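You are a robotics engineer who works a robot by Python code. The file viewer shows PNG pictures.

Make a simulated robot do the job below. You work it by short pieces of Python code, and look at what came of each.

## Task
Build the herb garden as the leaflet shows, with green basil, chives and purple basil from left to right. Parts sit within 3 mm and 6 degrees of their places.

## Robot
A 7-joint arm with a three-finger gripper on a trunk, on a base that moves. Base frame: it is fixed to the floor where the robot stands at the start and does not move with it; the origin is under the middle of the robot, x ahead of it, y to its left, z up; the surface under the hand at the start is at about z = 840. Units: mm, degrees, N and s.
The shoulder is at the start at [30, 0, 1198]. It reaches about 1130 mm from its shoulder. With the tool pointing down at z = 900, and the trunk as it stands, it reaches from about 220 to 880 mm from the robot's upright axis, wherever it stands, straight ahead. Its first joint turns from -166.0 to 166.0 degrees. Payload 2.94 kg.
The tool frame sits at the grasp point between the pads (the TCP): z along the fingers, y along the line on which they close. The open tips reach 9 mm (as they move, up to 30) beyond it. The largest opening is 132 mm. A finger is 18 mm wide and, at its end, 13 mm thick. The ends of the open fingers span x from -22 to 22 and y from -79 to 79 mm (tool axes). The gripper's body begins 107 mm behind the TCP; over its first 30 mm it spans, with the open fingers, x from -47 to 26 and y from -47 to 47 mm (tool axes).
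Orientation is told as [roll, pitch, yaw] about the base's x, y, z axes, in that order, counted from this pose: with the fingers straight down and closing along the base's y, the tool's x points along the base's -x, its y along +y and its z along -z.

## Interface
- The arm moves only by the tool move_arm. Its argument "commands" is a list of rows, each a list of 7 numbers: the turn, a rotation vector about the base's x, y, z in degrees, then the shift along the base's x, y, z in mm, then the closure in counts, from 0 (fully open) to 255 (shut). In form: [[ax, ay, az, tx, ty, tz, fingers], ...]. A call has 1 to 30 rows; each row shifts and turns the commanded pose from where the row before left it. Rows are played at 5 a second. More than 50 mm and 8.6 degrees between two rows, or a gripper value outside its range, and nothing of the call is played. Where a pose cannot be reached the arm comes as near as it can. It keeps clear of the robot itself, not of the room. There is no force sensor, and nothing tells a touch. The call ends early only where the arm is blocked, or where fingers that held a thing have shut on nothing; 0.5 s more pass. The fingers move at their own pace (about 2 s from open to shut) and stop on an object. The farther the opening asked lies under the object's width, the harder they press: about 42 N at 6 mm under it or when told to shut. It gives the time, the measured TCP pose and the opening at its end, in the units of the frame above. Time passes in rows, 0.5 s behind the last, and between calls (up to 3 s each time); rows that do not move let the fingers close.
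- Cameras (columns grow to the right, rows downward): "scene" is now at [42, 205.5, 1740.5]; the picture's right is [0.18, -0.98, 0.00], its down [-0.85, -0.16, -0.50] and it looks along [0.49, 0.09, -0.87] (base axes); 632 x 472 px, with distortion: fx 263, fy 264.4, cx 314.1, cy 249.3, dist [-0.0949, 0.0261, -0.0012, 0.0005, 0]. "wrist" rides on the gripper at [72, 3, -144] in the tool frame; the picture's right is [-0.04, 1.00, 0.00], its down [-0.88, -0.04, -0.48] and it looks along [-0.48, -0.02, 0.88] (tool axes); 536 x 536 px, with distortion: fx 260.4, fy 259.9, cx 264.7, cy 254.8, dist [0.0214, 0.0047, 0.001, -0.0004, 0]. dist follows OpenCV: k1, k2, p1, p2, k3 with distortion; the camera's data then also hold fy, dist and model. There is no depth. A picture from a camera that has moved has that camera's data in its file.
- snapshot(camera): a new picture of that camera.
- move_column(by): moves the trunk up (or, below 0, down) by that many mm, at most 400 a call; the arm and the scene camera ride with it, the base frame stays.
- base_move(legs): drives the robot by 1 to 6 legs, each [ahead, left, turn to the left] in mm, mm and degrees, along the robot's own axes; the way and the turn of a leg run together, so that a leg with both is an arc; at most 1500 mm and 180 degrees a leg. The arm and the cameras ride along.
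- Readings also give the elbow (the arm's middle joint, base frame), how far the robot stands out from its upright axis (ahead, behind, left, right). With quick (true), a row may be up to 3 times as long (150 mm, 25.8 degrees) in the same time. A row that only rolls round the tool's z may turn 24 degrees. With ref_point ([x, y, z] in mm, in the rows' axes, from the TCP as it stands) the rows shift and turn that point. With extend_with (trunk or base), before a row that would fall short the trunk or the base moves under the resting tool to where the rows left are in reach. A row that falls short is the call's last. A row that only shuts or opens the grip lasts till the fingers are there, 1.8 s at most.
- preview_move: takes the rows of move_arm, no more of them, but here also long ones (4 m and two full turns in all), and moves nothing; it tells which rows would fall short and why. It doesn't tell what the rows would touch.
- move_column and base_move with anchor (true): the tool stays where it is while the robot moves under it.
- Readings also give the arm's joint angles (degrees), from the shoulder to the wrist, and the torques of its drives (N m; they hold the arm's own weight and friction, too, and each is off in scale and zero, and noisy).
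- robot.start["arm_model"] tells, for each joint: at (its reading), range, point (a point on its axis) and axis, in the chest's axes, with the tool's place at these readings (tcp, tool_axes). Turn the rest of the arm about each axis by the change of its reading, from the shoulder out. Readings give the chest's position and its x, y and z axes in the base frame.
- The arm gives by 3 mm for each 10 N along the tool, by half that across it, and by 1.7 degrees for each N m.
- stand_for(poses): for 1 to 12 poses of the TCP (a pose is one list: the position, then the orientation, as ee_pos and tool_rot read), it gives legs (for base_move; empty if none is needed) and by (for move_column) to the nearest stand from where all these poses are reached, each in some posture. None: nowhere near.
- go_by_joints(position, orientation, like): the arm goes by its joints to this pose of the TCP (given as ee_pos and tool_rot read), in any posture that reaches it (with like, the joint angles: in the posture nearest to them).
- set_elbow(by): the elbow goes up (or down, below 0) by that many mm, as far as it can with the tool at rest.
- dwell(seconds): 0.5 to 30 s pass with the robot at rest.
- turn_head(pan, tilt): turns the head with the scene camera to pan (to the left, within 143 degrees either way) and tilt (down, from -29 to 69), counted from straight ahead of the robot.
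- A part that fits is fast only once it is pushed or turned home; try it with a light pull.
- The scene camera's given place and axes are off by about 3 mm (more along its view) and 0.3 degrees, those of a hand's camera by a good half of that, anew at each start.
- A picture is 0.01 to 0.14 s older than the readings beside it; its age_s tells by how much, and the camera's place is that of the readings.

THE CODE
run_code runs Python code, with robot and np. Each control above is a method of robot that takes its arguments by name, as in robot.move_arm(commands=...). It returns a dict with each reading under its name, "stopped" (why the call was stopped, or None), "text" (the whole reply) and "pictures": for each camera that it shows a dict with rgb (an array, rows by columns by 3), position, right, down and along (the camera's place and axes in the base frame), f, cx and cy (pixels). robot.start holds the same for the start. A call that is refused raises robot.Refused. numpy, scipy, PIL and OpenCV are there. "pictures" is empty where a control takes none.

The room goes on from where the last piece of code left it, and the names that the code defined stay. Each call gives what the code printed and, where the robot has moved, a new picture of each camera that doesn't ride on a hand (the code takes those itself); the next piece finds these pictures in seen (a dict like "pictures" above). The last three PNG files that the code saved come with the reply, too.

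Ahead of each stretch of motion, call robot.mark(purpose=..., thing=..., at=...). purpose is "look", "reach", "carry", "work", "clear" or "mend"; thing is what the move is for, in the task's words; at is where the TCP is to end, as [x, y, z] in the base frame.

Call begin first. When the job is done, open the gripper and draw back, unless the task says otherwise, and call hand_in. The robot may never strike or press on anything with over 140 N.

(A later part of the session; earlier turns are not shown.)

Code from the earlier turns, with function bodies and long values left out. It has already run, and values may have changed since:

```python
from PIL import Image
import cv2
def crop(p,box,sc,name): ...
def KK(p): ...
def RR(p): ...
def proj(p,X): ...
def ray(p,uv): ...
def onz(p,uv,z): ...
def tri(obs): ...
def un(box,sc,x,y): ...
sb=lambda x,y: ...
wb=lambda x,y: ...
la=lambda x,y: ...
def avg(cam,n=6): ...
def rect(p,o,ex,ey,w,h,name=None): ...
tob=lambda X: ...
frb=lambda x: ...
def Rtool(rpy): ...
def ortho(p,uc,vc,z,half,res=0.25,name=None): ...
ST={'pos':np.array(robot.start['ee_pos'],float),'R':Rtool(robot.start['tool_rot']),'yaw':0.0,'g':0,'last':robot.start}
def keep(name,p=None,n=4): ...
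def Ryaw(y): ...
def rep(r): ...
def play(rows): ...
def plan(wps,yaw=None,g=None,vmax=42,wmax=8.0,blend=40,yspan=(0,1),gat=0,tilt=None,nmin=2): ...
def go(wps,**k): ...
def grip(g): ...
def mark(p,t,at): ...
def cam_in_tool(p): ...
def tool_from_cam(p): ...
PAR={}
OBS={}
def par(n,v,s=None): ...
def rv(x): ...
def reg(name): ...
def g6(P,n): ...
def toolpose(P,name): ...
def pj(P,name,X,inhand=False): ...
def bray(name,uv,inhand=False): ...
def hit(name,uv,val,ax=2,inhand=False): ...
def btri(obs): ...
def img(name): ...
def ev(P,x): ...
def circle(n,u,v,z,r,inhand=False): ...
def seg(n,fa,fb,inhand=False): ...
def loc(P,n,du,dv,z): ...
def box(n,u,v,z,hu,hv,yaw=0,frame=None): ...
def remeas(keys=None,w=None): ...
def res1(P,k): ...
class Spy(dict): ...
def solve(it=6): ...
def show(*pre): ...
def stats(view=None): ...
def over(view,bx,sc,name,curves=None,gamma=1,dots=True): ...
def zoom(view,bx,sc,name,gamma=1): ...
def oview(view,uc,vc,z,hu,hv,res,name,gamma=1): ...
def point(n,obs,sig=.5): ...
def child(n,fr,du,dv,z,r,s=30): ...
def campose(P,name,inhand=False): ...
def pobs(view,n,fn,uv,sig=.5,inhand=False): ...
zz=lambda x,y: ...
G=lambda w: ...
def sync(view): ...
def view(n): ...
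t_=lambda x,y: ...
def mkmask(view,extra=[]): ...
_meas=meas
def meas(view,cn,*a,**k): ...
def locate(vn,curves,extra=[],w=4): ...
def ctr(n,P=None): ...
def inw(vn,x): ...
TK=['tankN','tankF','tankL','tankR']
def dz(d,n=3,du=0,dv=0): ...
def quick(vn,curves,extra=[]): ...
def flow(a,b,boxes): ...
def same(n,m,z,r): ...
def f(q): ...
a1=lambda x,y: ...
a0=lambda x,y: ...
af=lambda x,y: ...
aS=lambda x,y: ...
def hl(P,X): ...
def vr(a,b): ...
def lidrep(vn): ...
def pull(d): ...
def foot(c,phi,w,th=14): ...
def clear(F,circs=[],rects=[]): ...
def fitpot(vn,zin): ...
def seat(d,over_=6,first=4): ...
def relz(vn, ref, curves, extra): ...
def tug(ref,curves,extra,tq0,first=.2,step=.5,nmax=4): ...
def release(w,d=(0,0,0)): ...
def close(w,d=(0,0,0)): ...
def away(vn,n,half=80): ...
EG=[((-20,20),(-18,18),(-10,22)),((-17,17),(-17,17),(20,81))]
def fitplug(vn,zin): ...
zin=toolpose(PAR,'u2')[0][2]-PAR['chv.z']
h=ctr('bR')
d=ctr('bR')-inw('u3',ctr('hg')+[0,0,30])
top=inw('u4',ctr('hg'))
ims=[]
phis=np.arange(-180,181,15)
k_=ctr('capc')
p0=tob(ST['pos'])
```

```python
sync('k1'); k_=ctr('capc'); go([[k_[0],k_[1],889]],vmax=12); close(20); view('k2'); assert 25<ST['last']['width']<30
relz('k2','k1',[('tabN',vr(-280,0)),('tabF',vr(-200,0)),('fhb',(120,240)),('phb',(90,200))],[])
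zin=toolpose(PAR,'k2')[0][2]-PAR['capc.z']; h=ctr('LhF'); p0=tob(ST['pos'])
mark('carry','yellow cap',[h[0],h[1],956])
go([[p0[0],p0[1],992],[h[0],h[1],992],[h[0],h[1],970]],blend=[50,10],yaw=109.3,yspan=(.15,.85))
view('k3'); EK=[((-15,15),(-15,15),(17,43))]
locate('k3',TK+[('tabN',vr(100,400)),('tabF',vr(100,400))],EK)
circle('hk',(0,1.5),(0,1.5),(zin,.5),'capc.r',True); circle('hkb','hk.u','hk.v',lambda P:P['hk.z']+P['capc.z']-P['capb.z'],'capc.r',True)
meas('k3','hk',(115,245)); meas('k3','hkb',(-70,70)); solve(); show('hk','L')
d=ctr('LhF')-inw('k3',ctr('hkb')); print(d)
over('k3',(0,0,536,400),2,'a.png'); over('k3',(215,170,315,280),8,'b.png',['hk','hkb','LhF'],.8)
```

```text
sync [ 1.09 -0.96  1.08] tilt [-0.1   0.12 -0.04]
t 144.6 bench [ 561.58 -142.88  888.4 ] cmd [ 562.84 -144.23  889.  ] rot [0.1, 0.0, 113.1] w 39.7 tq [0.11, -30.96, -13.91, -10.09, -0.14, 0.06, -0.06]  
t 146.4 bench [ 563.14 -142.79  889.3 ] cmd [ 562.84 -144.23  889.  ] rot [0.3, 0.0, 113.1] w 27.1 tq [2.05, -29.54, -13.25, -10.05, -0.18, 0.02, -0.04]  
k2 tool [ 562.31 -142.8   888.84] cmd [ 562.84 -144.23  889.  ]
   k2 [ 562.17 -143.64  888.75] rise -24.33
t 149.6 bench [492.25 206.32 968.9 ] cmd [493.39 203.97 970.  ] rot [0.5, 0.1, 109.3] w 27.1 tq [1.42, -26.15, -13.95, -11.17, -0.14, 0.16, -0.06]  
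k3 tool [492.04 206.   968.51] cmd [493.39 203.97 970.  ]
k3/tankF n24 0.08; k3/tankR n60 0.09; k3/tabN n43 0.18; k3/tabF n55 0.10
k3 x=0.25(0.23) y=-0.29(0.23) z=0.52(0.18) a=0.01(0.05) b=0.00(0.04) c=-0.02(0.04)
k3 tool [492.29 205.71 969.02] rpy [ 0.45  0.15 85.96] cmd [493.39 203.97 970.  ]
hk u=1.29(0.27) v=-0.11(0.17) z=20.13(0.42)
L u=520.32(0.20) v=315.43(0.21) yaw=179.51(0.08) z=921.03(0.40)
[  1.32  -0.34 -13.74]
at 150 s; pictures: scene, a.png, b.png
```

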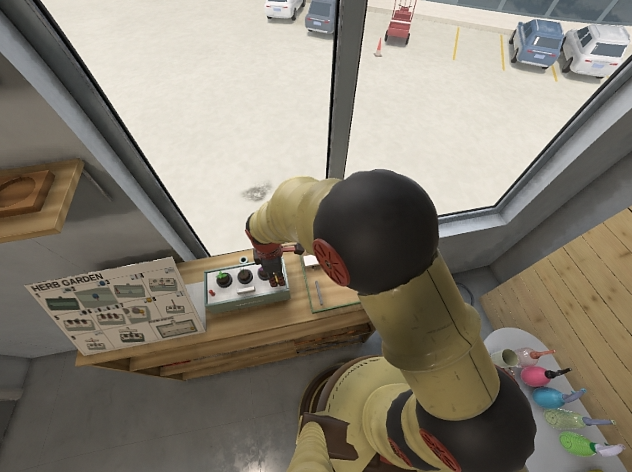

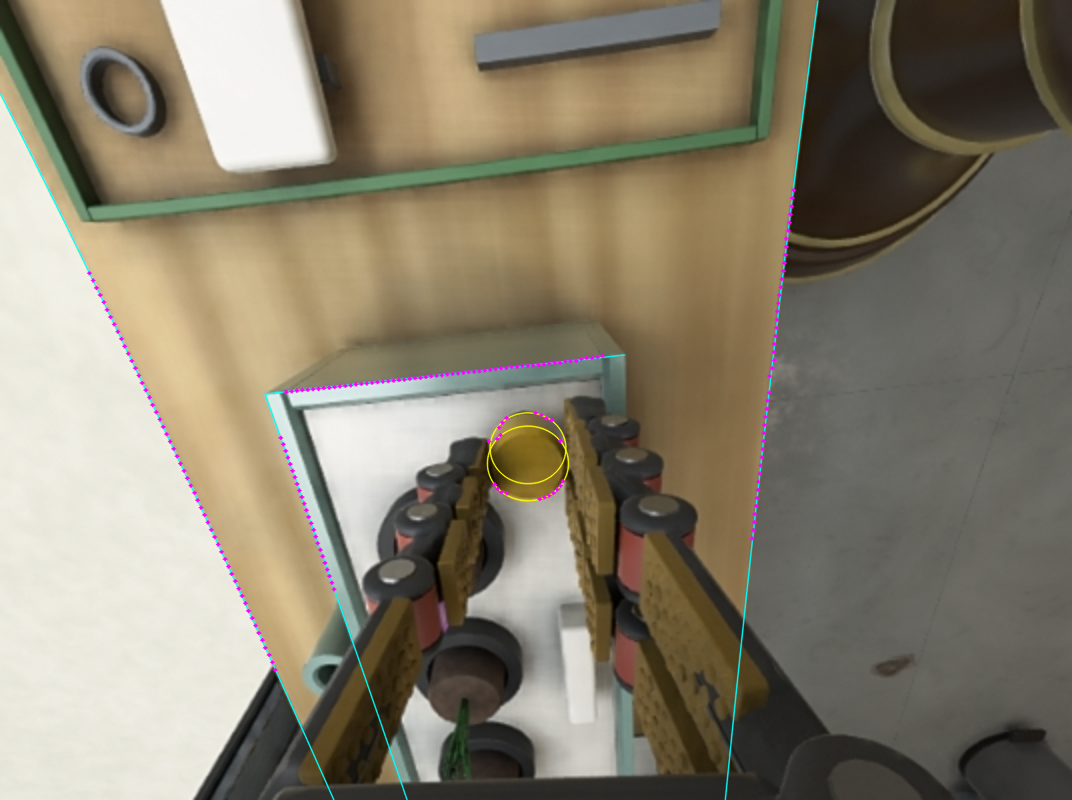

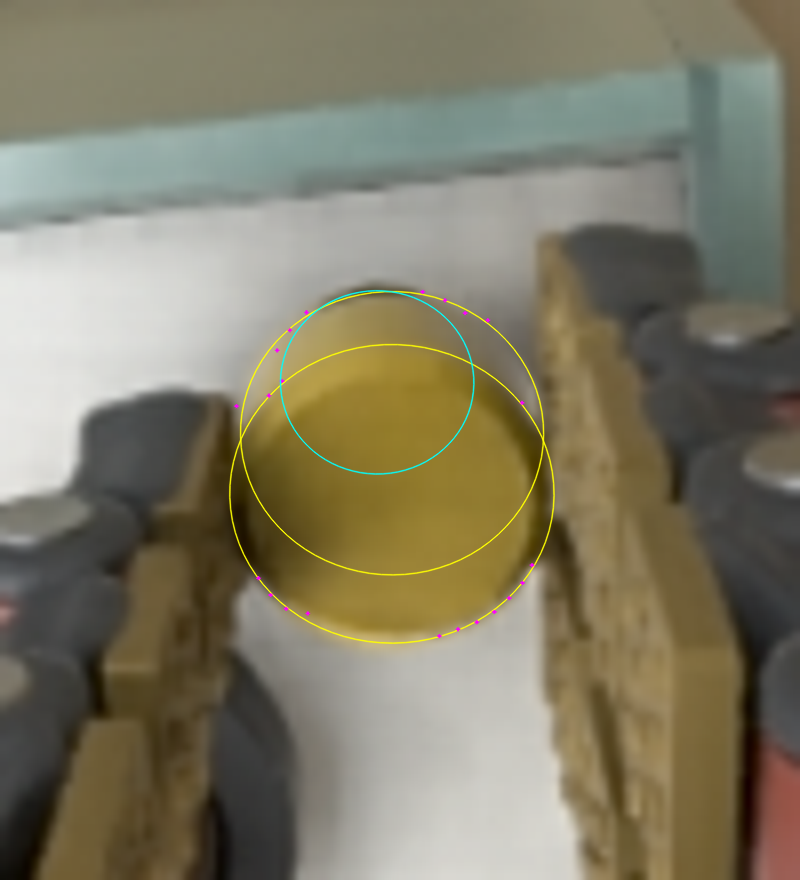

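```python
KC=TK+[('tabN',vr(100,400)),('tabF',vr(100,400))]
sync('k3'); dz(-4.5,2,1.25,-.7); view('k4'); relz('k4','k3',KC,EK); d=ctr('LhF')-inw('k4',ctr('hkb'))+[0,-.35,0]; print(d)
```

```text
sync [-1.1   1.72 -0.97] tilt [-0.12  0.46 -0.04]
t 150.5 bench [493.17 205.16 964.9 ] cmd [493.54 204.99 964.53] rot [0.3, 0.1, 109.2] w 27.1 tq [-0.03, -26.64, -14.11, -11.23, -0.19, 0.17, -0.05]  
k4 tool [493.58 204.99 964.49] cmd [493.54 204.99 964.53]
   k4 [492.94 205.09 964.92] rise -4.11
[ 0.63 -0.07 -9.63]
at 150 s; pictures: scene
```

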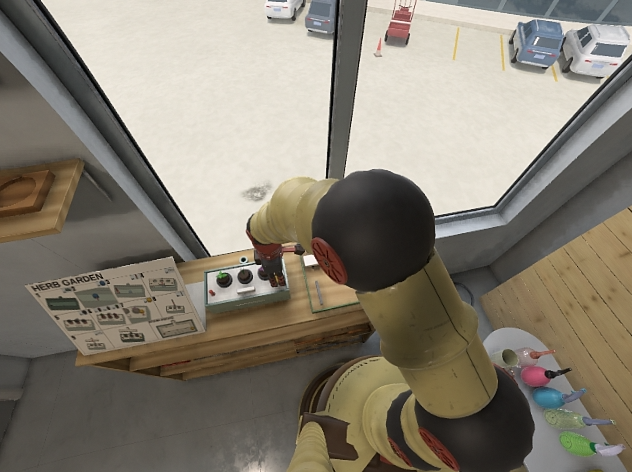

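```python
sync('k4'); mark('work','yellow cap',tob(ST['pos'])+d)
d[0]=.5; seat(d,8,1.5); view('k5'); relz('k5','k4',KC,EK); print(ctr('LhF')-inw('k5',ctr('hkb')), flow('k4','k5',[(243,222,286,256)]))
over('k5',(200,160,330,290),7,'b.png',['hk','hkb','LhF'],.8)
```

```text
sync [-0.6   0.09  0.39] tilt [-0.15  0.38 -0.07]
t 151.7 bench [494.63 203.99 955.4 ] cmd [493.44 205.02 947.29] rot [0.2, 0.1, 109.2] w 27.1 tq [-0.91, -16.87, -9.21, -8.73, -0.05, -1.25, -0.11]  
k5 tool [494.76 204.19 954.91] cmd [493.44 205.02 947.29]
   k5 [494.03 204.66 954.94] rise -9.98
[-0.51  0.71  0.35] [[-0.4   0.44  0.95]]
at 152 s; pictures: scene, b.png
```

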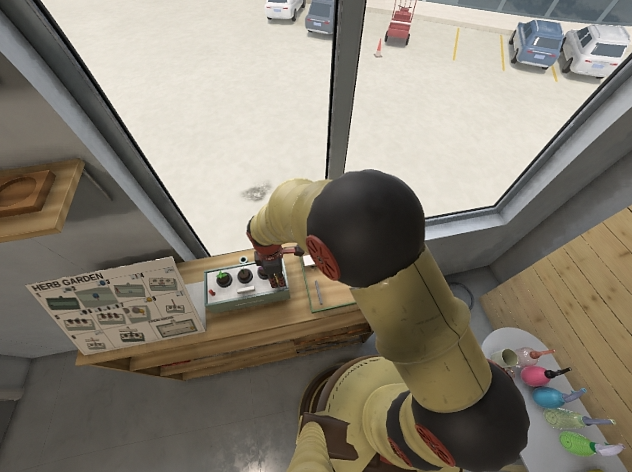

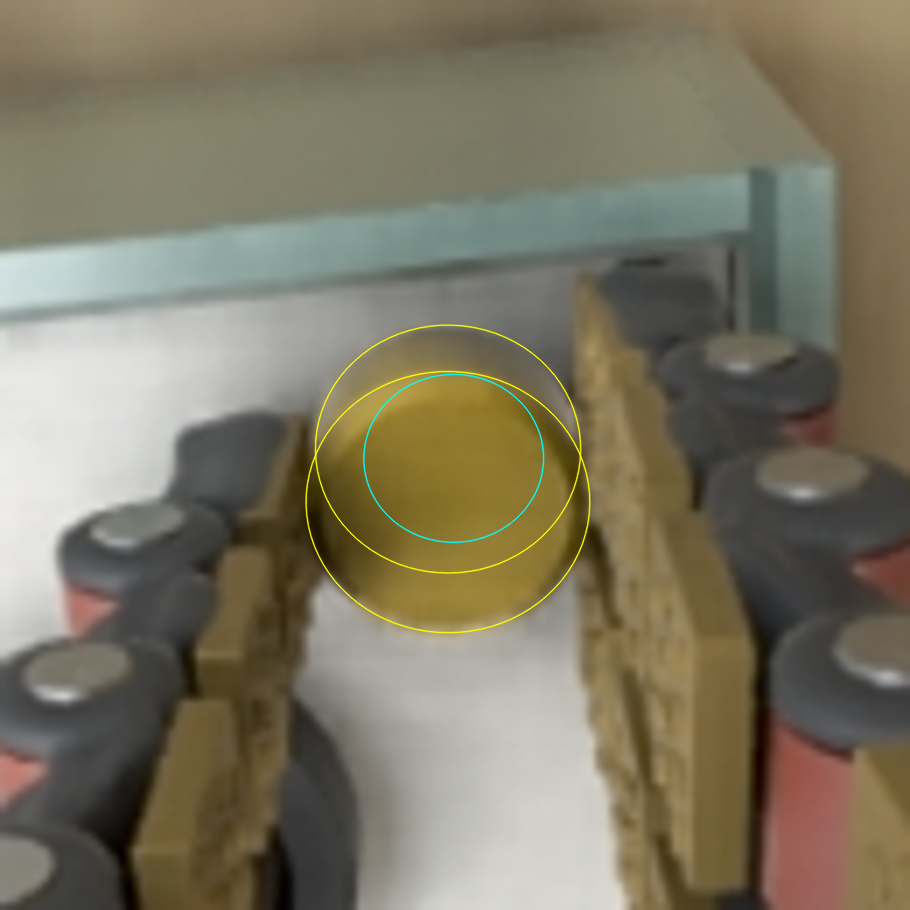

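```python
print(tug('k5',KC,EK,-26.8,first=0,step=.5,nmax=4))
```

```text
t 152.6 bench [494.63 203.99 955.5 ] cmd [493.44 205.02 954.94] rot [0.3, 0.1, 109.2] w 27.1 tq [0.36, -26.27, -12.93, -9.49, -0.02, 0.14, -0.1]  
k5_0 tool [494.76 204.17 955.01] cmd [493.44 205.02 954.94]
   k5_0 [494.04 204.66 954.99] rise 0.05
   extra torque -0.5
t 153.0 bench [494.41 203.75 955.5 ] cmd [493.44 205.02 955.44] rot [0.3, 0.1, 109.2] w 27.1 tq [2.08, -26.42, -13.28, -10.23, -0.46, 0.59, -0.04]  
k5_1 tool [494.56 204.   955.03] cmd [493.44 205.02 955.44]
   k5_1 [493.89 204.58 955.01] rise 0.07
   extra torque -0.4
t 153.3 bench [494.41 203.75 955.6 ] cmd [493.44 205.02 955.94] rot [0.3, 0.0, 109.2] w 27.1 tq [2.81, -26.55, -13.16, -9.26, -0.38, 0.75, -0.05]  
k5_2 tool [494.39 204.42 954.6 ] cmd [493.44 205.02 955.94]
   k5_2 [493.82 204.5  955.03] rise 0.10
   extra torque -0.2
t 153.7 bench [494.32 203.79 955.6 ] cmd [493.44 205.02 956.44] rot [0.3, 0.0, 109.2] w 27.1 tq [1.55, -27.64, -13.73, -10.4, -0.38, 0.75, -0.09]  
k5_3 tool [494.29 204.47 954.65] cmd [493.44 205.02 956.44]
   k5_3 [493.79 204.49 955.07] rise 0.14
   extra torque 0.8
unclear
at 154 s; pictures: scene
```

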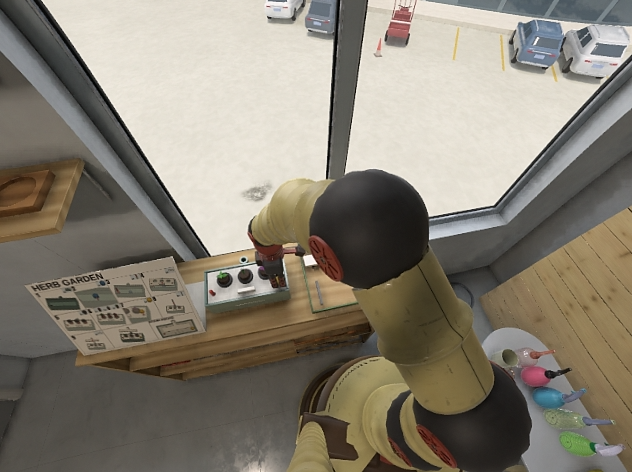

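```python
dz(.6,1); view('k6'); relz('k6','k5',KC,EK); print(flow('k5','k6',[(243,222,286,256),(205,305,262,360),(275,298,300,360),(128,185,175,215)]))
for i in range(2): print(robot.dwell(seconds=.5)['joint torques'])
```

```text
t 154.1 bench [493.33 204.   955.3 ] cmd [493.44 205.02 957.04] rot [0.4, 0.1, 109.3] w 27.1 tq [1.45, -29.11, -14.07, -11.24, -0.51, 0.64, 0.02]  
k6 tool [493.73 204.57 954.66] cmd [493.44 205.02 957.04]
   k6 [493.66 204.5  955.42] rise 0.48
[[ 0.07  0.07  1.  ]
 [-0.07 -0.23  1.  ]
 [-0.21 -0.15  1.  ]
 [-0.35  0.13  1.  ]]
[2.0, -27.83, -13.85, -11.49, -0.36, 0.25, -0.09]
[2.22, -28.31, -13.8, -12.05, -0.35, 0.25, -0.01]
at 155 s; pictures: scene
```

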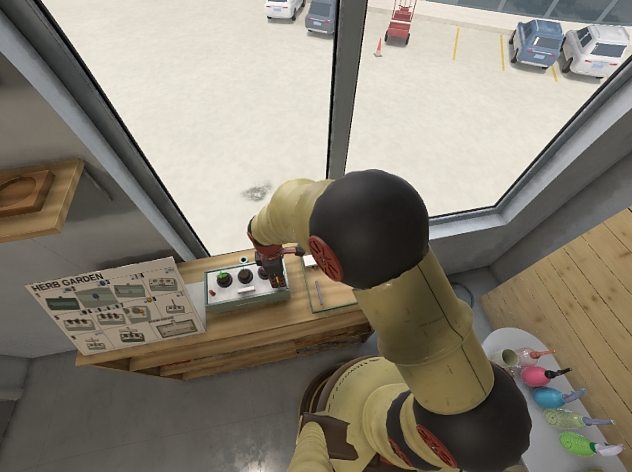

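```python
mark('clear','yellow cap',[493.5,204.8,1000])
release(33.5,(0,0,-2))
mark('reach','pole',[629,-265.4,992])
go([[493.4,205,1010],[545,-265.3,995],[628.5,-265.3,992]],blend=[25,40],yaw=23.3,yspan=(.1,.8),g=G(38),gat=.2)
view('s1'); locate('s1',[('phb',(100,260)),('fhb',(170,330)),('lampF',[(.6,.96)]),('lampN',[(.6,.96)]),('tabF',vr(-200,0)),('lcap',(-20,130))])
def cyl(n,vn,fa,fb,r,inhand=False):
    for sg,nm in [(1,'a'),(-1,'b')]:
        def end(P,k,sg=sg):
            A=np.array(fa(P),float); Bq=np.array(fb(P),float); c=campose(P,vn,inhand)[1]; ax=(Bq-A)/np.linalg.norm(Bq-A); w=c-A; w=w-ax*(w@ax); D=np.linalg.norm(w); w/=D; rr=ev(P,r)
            return (A,Bq)[k]+rr*(w*rr/D+sg*np.cross(ax,w)*np.sqrt(1-rr*rr/D/D))
        seg(n+vn+nm,lambda P,e=end:e(P,0),lambda P,e=end:e(P,1),inhand)
    return [n+vn+'a',n+vn+'b']
for k in [k for k in OBS if k[1]=='ptop']: del OBS[k]
for k_,x in dict(u0=629,v0=-264.8,u1=629,v1=-265,r=8).items(): par('po.'+k_,x,1 if k_ in('u0','v0','r') else 4)
for v_,rg in [('s1',(.25,.7)),('f1',(.25,.95)),('v1',(.25,.95)),('p11',(.25,.7)),('c1',(.25,.7)),('p1',(.3,.7))]:
    for c in cyl('po',v_,lambda P:[P['po.u0'],P['po.v0'],847],lambda P:[P['po.u1'],P['po.v1'],1030],'po.r'): _meas(v_,c,rg,w=3)
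solve(); show('po','ph')
circle('psh','po.u1','po.v1',1031,'po.r'); circle('ptp','po.u1','po.v1',1047,4.7)
over('s1',(0,0,536,400),2.3,'a.png'); over('f1',(75,250,165,335),9,'c.png',['psh','ptp','pof1a','pof1b'])
```

```text
t 156.0 bench [493.56 203.79 955.1 ] cmd [493.44 205.02 955.04] rot [0.4, 0.2, 109.3] w 34.1 tq [0.77, -25.48, -13.11, -11.54, -0.23, 0.18, 0.01]  
t 160.0 bench [ 628.55 -265.47  992.6 ] cmd [ 628.5 -265.3  992. ] rot [0.0, 0.2, 23.3] w 38.0 tq [1.25, -35.65, -15.18, -13.55, 0.02, 0.09, -0.17]  
s1 tool [ 628.56 -265.66  992.37] cmd [ 628.5 -265.3  992. ]
s1/phb n11 0.06; s1/fhb n10 0.06; s1/lampF n35 0.18; s1/lampN n34 0.10; s1/tabF n60 0.15; s1/lcap n8 0.06
s1 x=0.50(0.25) y=-0.28(0.26) z=-0.57(0.30) a=-0.03(0.05) b=-0.03(0.06) c=0.00(0.03)
s1 tool [ 629.06 -265.94  991.8 ] rpy [0.01 0.18 0.03] cmd [ 628.5 -265.3  992. ]
po u0=629.08(0.31) v0=-264.62(0.26) u1=628.84(0.30) v1=-264.41(0.26) r=7.90(0.02)
ph u=628.77(0.26) v=-264.49(0.24) z=880.00(4.03) r=11.33(0.08)
at 160 s; pictures: scene, a.png, c.png
```

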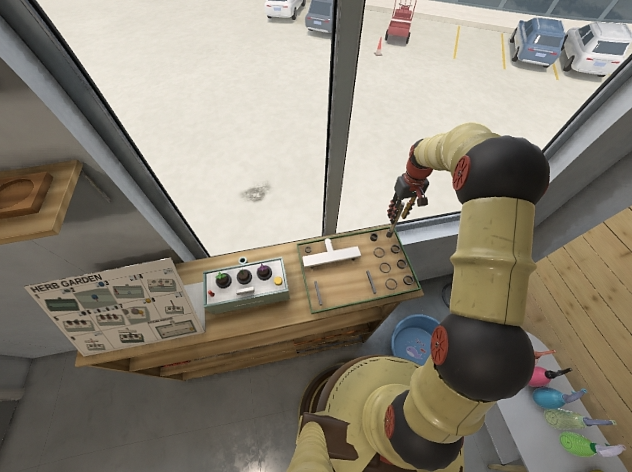

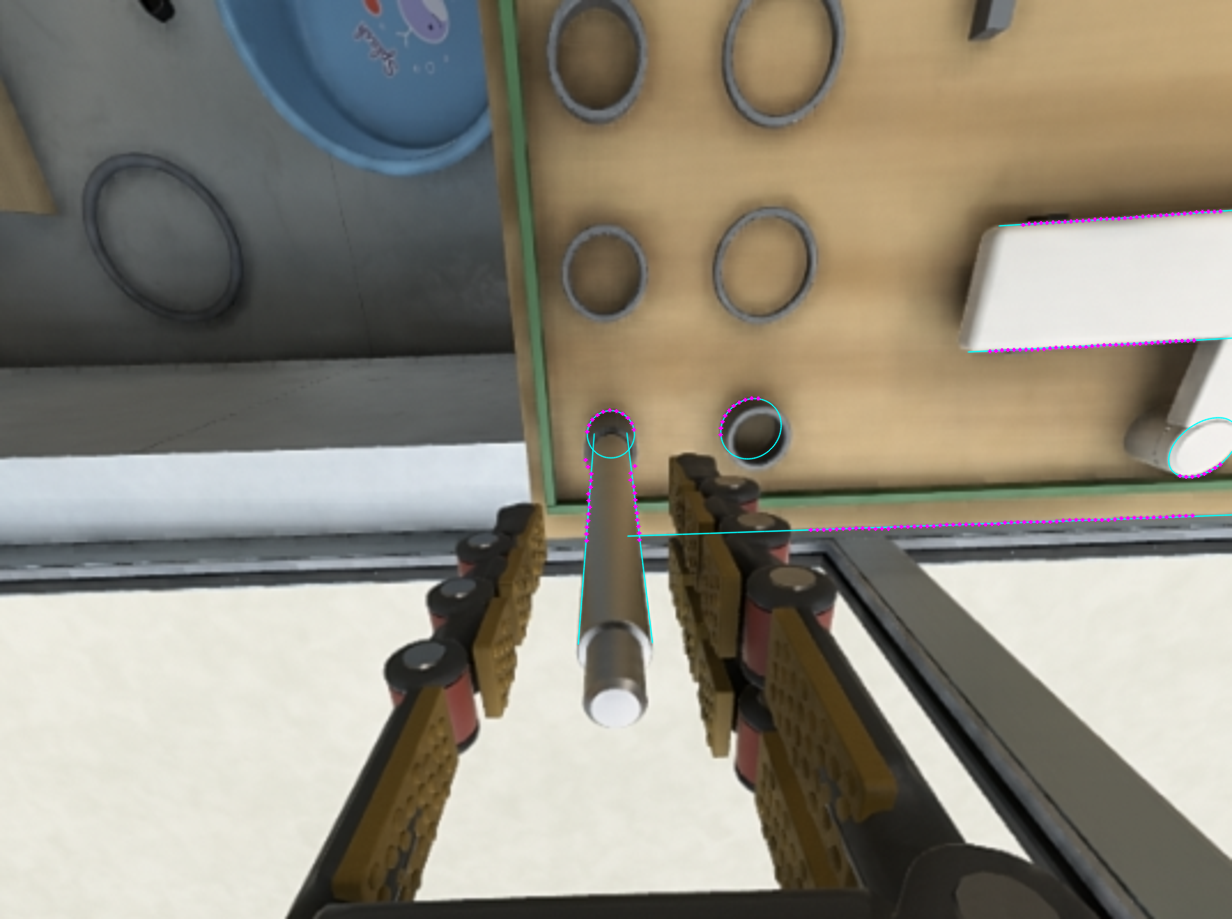

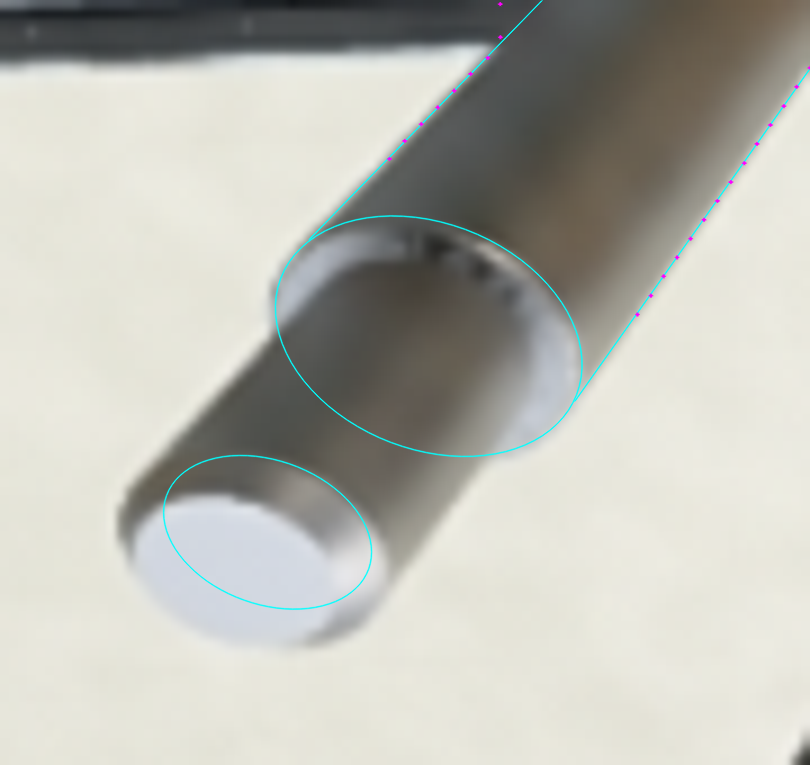

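```python
PAR['ptp.z']=1049.3; PAR['psh.z']=1031.5
_meas('f1','ptp',(60,220),w=2); _meas('s1','ptp',(100,260),w=2.5); solve(); show('ptp')
sync('s1'); close(7,(-.1,.9,0)); view('s2'); assert 12<ST['last']['width']<17
relz('s2','s1',[('fhb',(170,330)),('lampF',[(.6,.96)]),('lampN',[(.6,.96)]),('tabF',vr(-200,0)),('lcap',(-20,130))],[])
zt=toolpose(PAR,'s2')[0][2]; h=ctr('sock'); p0=tob(ST['pos'])
mark('carry','pole',[h[0],h[1],1030])
go([[p0[0],p0[1],1100],[h[0],h[1]-.5,1100],[h[0],h[1]-.5,1082]],blend=[50,8])
view('s3'); ES=[((-9,9),(-9,9),(-60,146))]
locate('s3',TK+[('bR',away('s3','bR',90)),('bL',away('s3','bL',90)),('sock',(110,250))],ES)
for k_,x,s_ in [('x0',0,1),('y0',.5,1),('x1',0,2),('y1',.5,2),('z0',zt-PAR['ptp.z'],.3),('z1',zt-PAR['fhb.z']-2,1)]: par('hq.'+k_,x,s_)
circle('hqt','hq.x0','hq.y0','hq.z0','ptp.r',True); circle('hqb','hq.x1','hq.y1','hq.z1','po.r',True)
over('s3',(0,0,536,400),2.3,'a.png'); over('s3',(230,155,300,235),12,'b.png',['hqb','sock'],.8)
```

```text
ptp z=1049.74(0.45) r=4.47(0.07)
sync [ 0.43 -0.73 -0.32] tilt [0.02 0.13 0.01]
t 161.7 bench [ 628.78 -263.94  990.5 ] cmd [ 628.83 -265.13  991.68] rot [0.0, 0.3, 23.3] w 15.3 tq [1.79, -34.78, -15.34, -13.26, -0.08, -0.21, -0.05]  
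s2 tool [ 628.99 -264.39  991.3 ] cmd [ 628.83 -265.13  991.68]
   s2 [ 628.67 -264.31  991.63] rise -0.05
t 166.0 bench [ 600.55  316.46 1081.  ] cmd [ 600.77  314.78 1082.  ] rot [0.0, 0.1, 23.3] w 15.3 tq [1.2, -33.9, -15.28, -16.26, -0.19, 0.16, -0.08]  
s3 tool [ 600.41  316.69 1080.88] cmd [ 600.77  314.78 1082.  ]
s3/tankN n60 0.09; s3/tankF n59 0.10; s3/tankL n57 0.11; s3/tankR n56 0.10; s3/bR n32 0.88; s3/bL n34 0.30
s3 x=0.67(0.21) y=-0.15(0.24) z=0.77(0.20) a=-0.05(0.05) b=-0.02(0.06) c=-0.02(0.03)
s3 tool [ 601.09  316.54 1081.65] rpy [-0.05  0.05 -0.01] cmd [ 600.77  314.78 1082.  ]
at 166 s; pictures: scene, a.png, b.png
```

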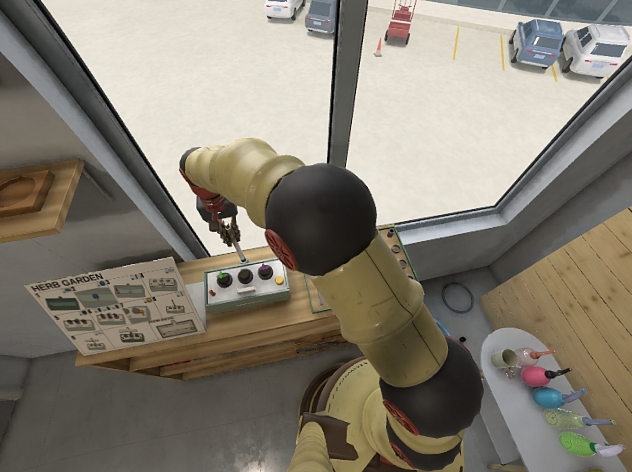

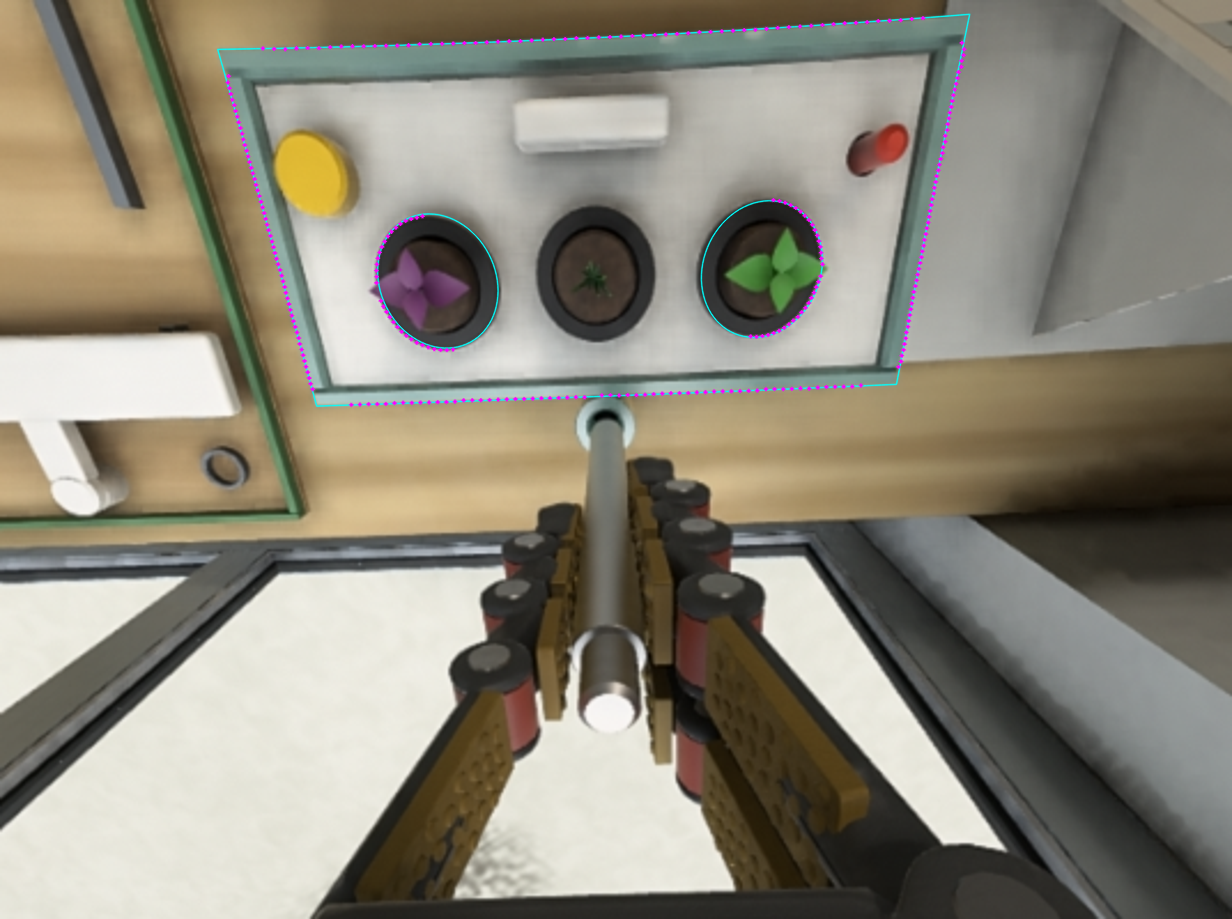

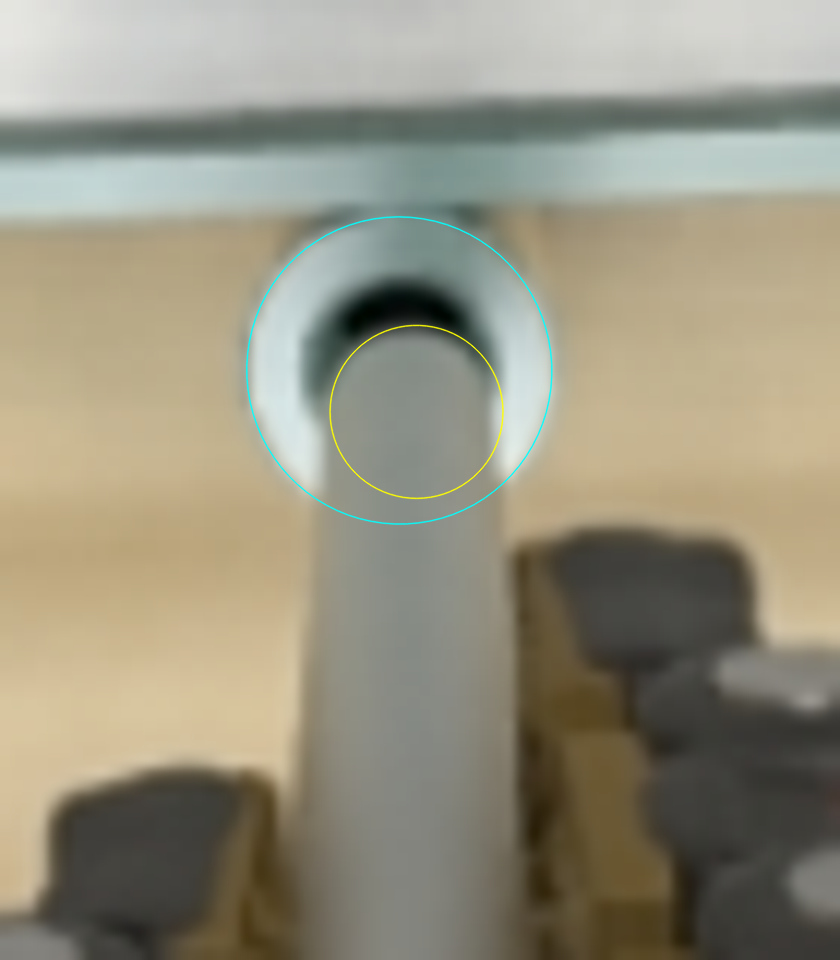

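```python
for k in [('s3','bR'),('s3','bL')]: del OBS[k]
_meas('s3','sock',[(50,130),(230,310)],w=2)
for c in cyl('hq','s3',lambda P:[P['hq.x0'],P['hq.y0'],P['hq.z0']],lambda P:[P['hq.x1'],P['hq.y1'],P['hq.z1']],'po.r',True): meas('s3',c,(.68,.99),w=1.6,step=1.5)
meas('s3','hqt',(100,260),w=3); meas('s3','hqb',(-50,50),w=1.6,step=1.5); solve(); show('hq','sock','s3'); stats('s3')
a=inw('s3',ctr('hqt')); b=inw('s3',ctr('hqb')); print(a,b); d=ctr('sock')-b; print(d)
sync('s3'); dz(-9,2,d[0],d[1]); view('s4'); relz('s4','s3',TK,ES); d=ctr('sock')-inw('s4',ctr('hqb')); print(d)
over('s4',(230,155,300,235),12,'b.png',['hqb','sock'],.8)
```

```text
hq x0=-0.98(0.41) y0=0.34(0.16) x1=-0.53(0.29) y1=-0.20(0.17) z0=-58.12(0.29) z1=142.56(0.96)
sock du=80.38(0.19) dv=-0.14(0.09) z=925.57(0.45) r=14.49(0.06)
s3 x=0.67(0.22) y=-0.38(0.23) z=0.71(0.20) a=-0.01(0.05) b=-0.02(0.06) c=0.00(0.03)
s3/tankN n60 0.08; s3/tankF n59 0.10; s3/tankL n57 0.10; s3/tankR n56 0.09; s3/sock n14 0.10; s3/hqs3a n11 0.13; s3/hqs3b n10 0.21; s3/hqt n10 0.10; s3/hqb n8 0.05
[ 602.11  316.66 1139.71] [601.5  316.08 939.04]
[ -0.79  -0.74 -13.47]
sync [ 0.31  1.54 -0.41] tilt [-0.01  0.05  0.01]
t 167.4 bench [ 600.43  314.66 1072.1 ] cmd [ 600.29  315.57 1072.59] rot [0.0, 0.1, 23.3] w 15.3 tq [1.67, -35.27, -15.37, -15.15, 0.01, -0.07, -0.11]  
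s4 tool [ 599.53  314.36 1072.74] cmd [ 600.29  315.57 1072.59]
   s4 [ 599.82  314.8  1073.06] rise -8.54
[ 0.56  0.84 -4.93]
at 167 s; pictures: scene, b.png
```

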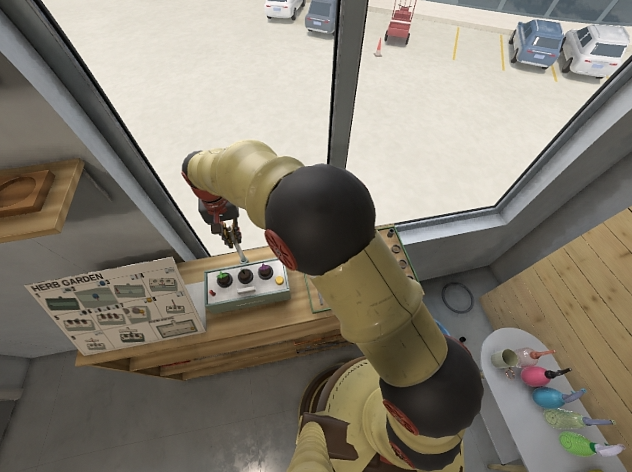

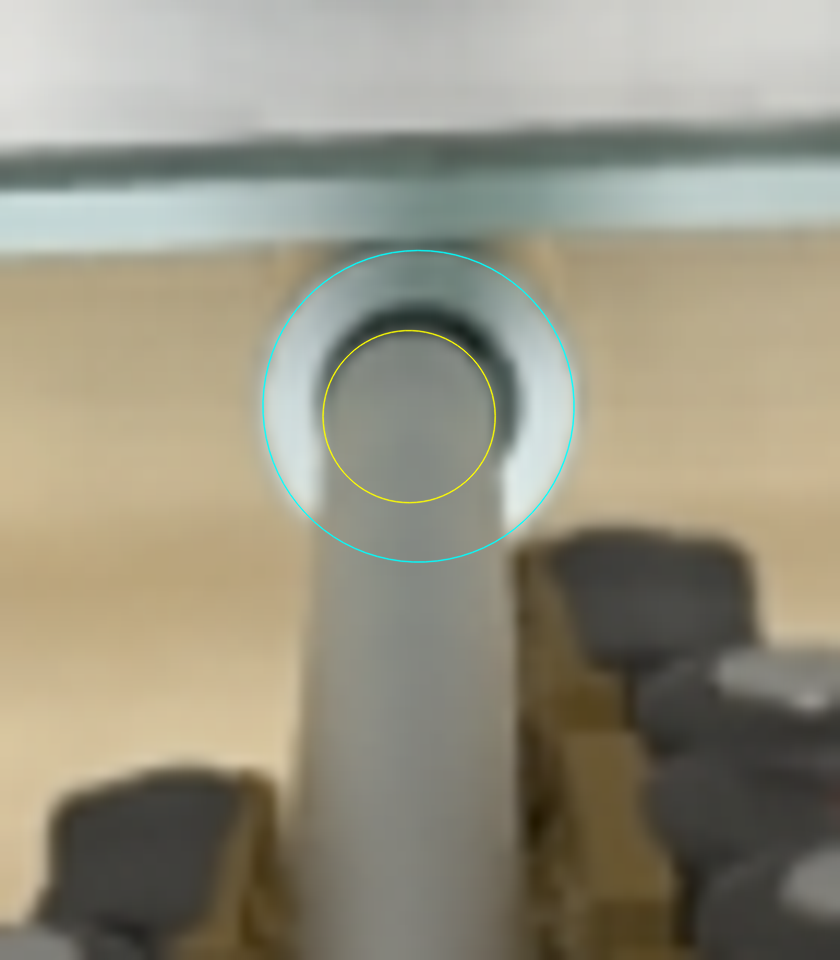

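```python
c,dd=bray('v0',un((380,0),7,935,640)); s_=np.linspace(400,700,3000); Xs=c+s_[:,None]*dd; rr=np.linalg.norm(Xs[:,:2]-ctr('sock')[:2],axis=1); print('seam',Xs[np.argmax(rr<14.6)],rr.min())
sync('s4'); mark('work','pole',[600.3,315.4,1030])
play([[0,0,0]+list(frb([.4,.65,-2]))+[ST['g']]]+[[0,0,0,0,0,z,ST['g']] for z in (-4,-6,-8,-8)])
view('s5'); relz('s5','s4',TK,ES); print(ctr('sock')-inw('s5',ctr('hqb')))
```

```text
seam [606.13 301.79 884.54] 10.058944020365663
sync [-0.47 -0.77  0.46] tilt [-0.04  0.08  0.03]
t 168.8 bench [ 601.17  315.11 1045.8 ] cmd [ 600.22  315.45 1045.06] rot [0.0, 0.3, 23.3] w 15.3 tq [1.37, -36.92, -14.86, -14.53, -0.29, -0.32, -0.06]  
s5 tool [ 600.44  314.86 1045.15] cmd [ 600.22  315.45 1045.06]
   s5 [ 600.68  315.19 1045.45] rise -27.61
[ 0.15  0.51 22.68]
at 169 s; pictures: scene
```

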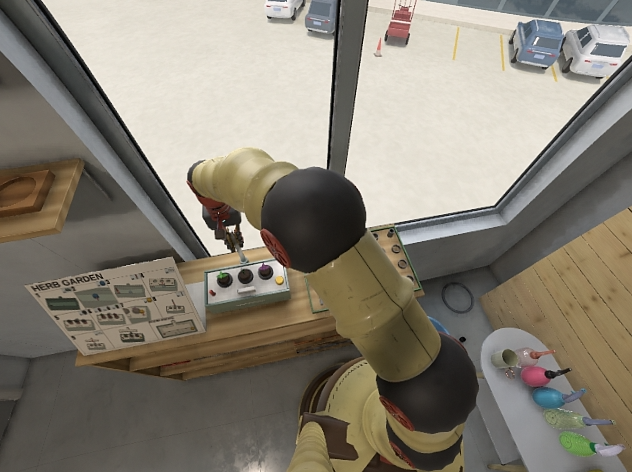

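```python
play([[0,0,0,0,0,z,ST['g']] for z in (-7,-7,-6,-4)])
view('s6'); relz('s6','s4',TK,ES); print(ctr('sock')-inw('s6',ctr('hqb')),flow('s5','s6',[(250,268,282,320)]))
over('s6',(0,0,536,400),2,'a.png',TK+['sock','hqt'])
```

```text
t 169.7 bench [ 600.59  315.03 1031.  ] cmd [ 600.22  315.45 1021.06] rot [-0.1, 0.0, 23.5] w 15.3 tq [1.19, -22.95, -11.3, -9.84, -0.15, -1.88, -0.15]  
s6 tool [ 600.28  314.98 1031.23] cmd [ 600.22  315.45 1021.06]
   s6 [ 599.73  315.35 1030.97] rise -42.09
[ 0.58  0.21 37.16] [[-0.01 -0.61  0.99]]
at 170 s; pictures: scene, a.png
```

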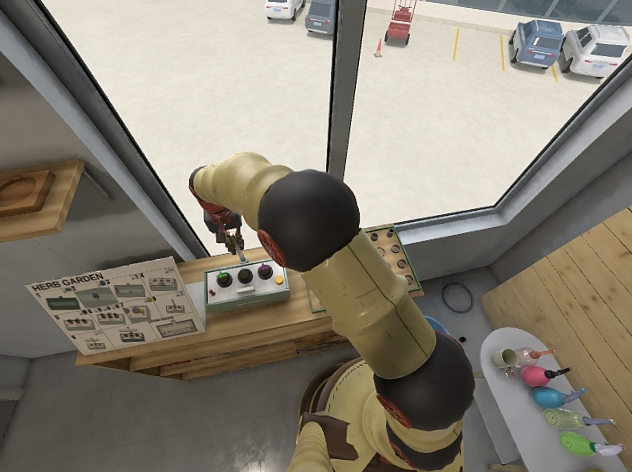

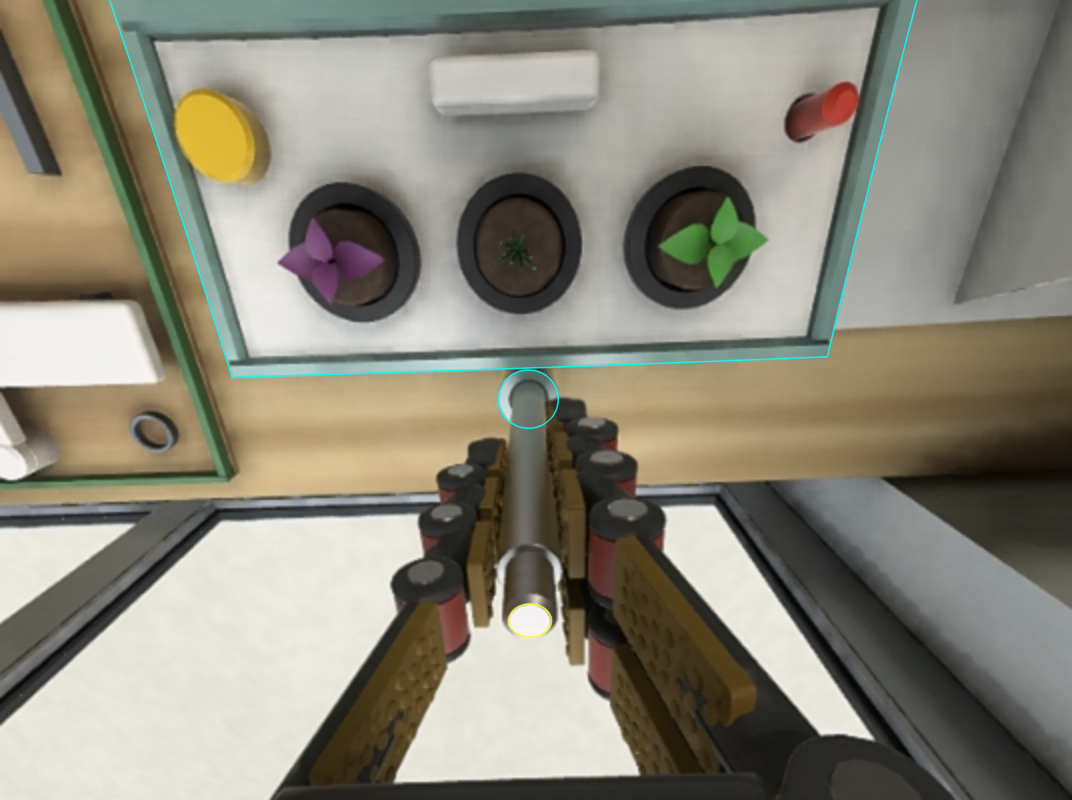

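```python
print(tug('s6',TK,ES,-36.3,first=.4,step=.6,nmax=3))
ims=[]
for v_ in ['l1','l2','v3','c1','t1','s1']:
    c=pj(PAR,v_,ctr('lcap')-[14,0,8]).round().astype(int); r_=52
    zoom(v_,(c[0]-r_,c[1]-r_,c[0]+r_,c[1]+r_),4,'a.png',1.8); ims.append(np.array(Image.open('a.png')))
Image.fromarray(np.vstack([np.hstack(ims[:3]),np.hstack(ims[3:])])).save('a.png'); show('lcap','lamp')
zoom('l2',(35,215,155,295),10,'b.png',2); zoom('v3',(375,165,485,280),8,'c.png',2)
```

```text
t 170.7 bench [ 600.59  315.03 1031.  ] cmd [ 600.22  315.45 1031.37] rot [0.0, 0.0, 23.4] w 15.3 tq [2.33, -36.45, -17.41, -15.97, -0.1, -0.84, -0.1]  
s6_0 tool [ 599.88  315.13 1030.6 ] cmd [ 600.22  315.45 1031.37]
   s6_0 [ 599.7   315.2  1031.05] rise 0.08
   extra torque 0.2
t 171.0 bench [ 600.55  314.94 1031.  ] cmd [ 600.22  315.45 1031.97] rot [0.0, 0.0, 23.4] w 15.3 tq [1.91, -37.32, -16.75, -16.17, -0.12, -0.88, -0.13]  
s6_1 tool [ 599.89  315.07 1030.6 ] cmd [ 600.22  315.45 1031.97]
   s6_1 [ 599.72  315.19 1031.05] rise 0.08
   extra torque 1.0
t 171.4 bench [ 600.55  314.94 1031.  ] cmd [ 600.22  315.45 1032.57] rot [0.0, 0.0, 23.4] w 15.3 tq [2.54, -39.39, -17.95, -17.39, -0.13, -0.38, -0.09]  
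s6_2 tool [ 599.88  315.04 1030.6 ] cmd [ 600.22  315.45 1032.57]
   s6_2 [ 599.7   315.17 1031.04] rise 0.07
   extra torque 3.1
held
lcap u=640.88(0.26) v=-7.90(0.26) z=873.60(0.49) r=12.94(0.09)
lamp u=574.74(0.18) v=-7.32(0.20) yaw=-0.47(0.04) z=873.10(0.41) hu=21.83(0.03) hv=109.55(0.10)
at 171 s; pictures: scene, a.png, b.png, c.png
```

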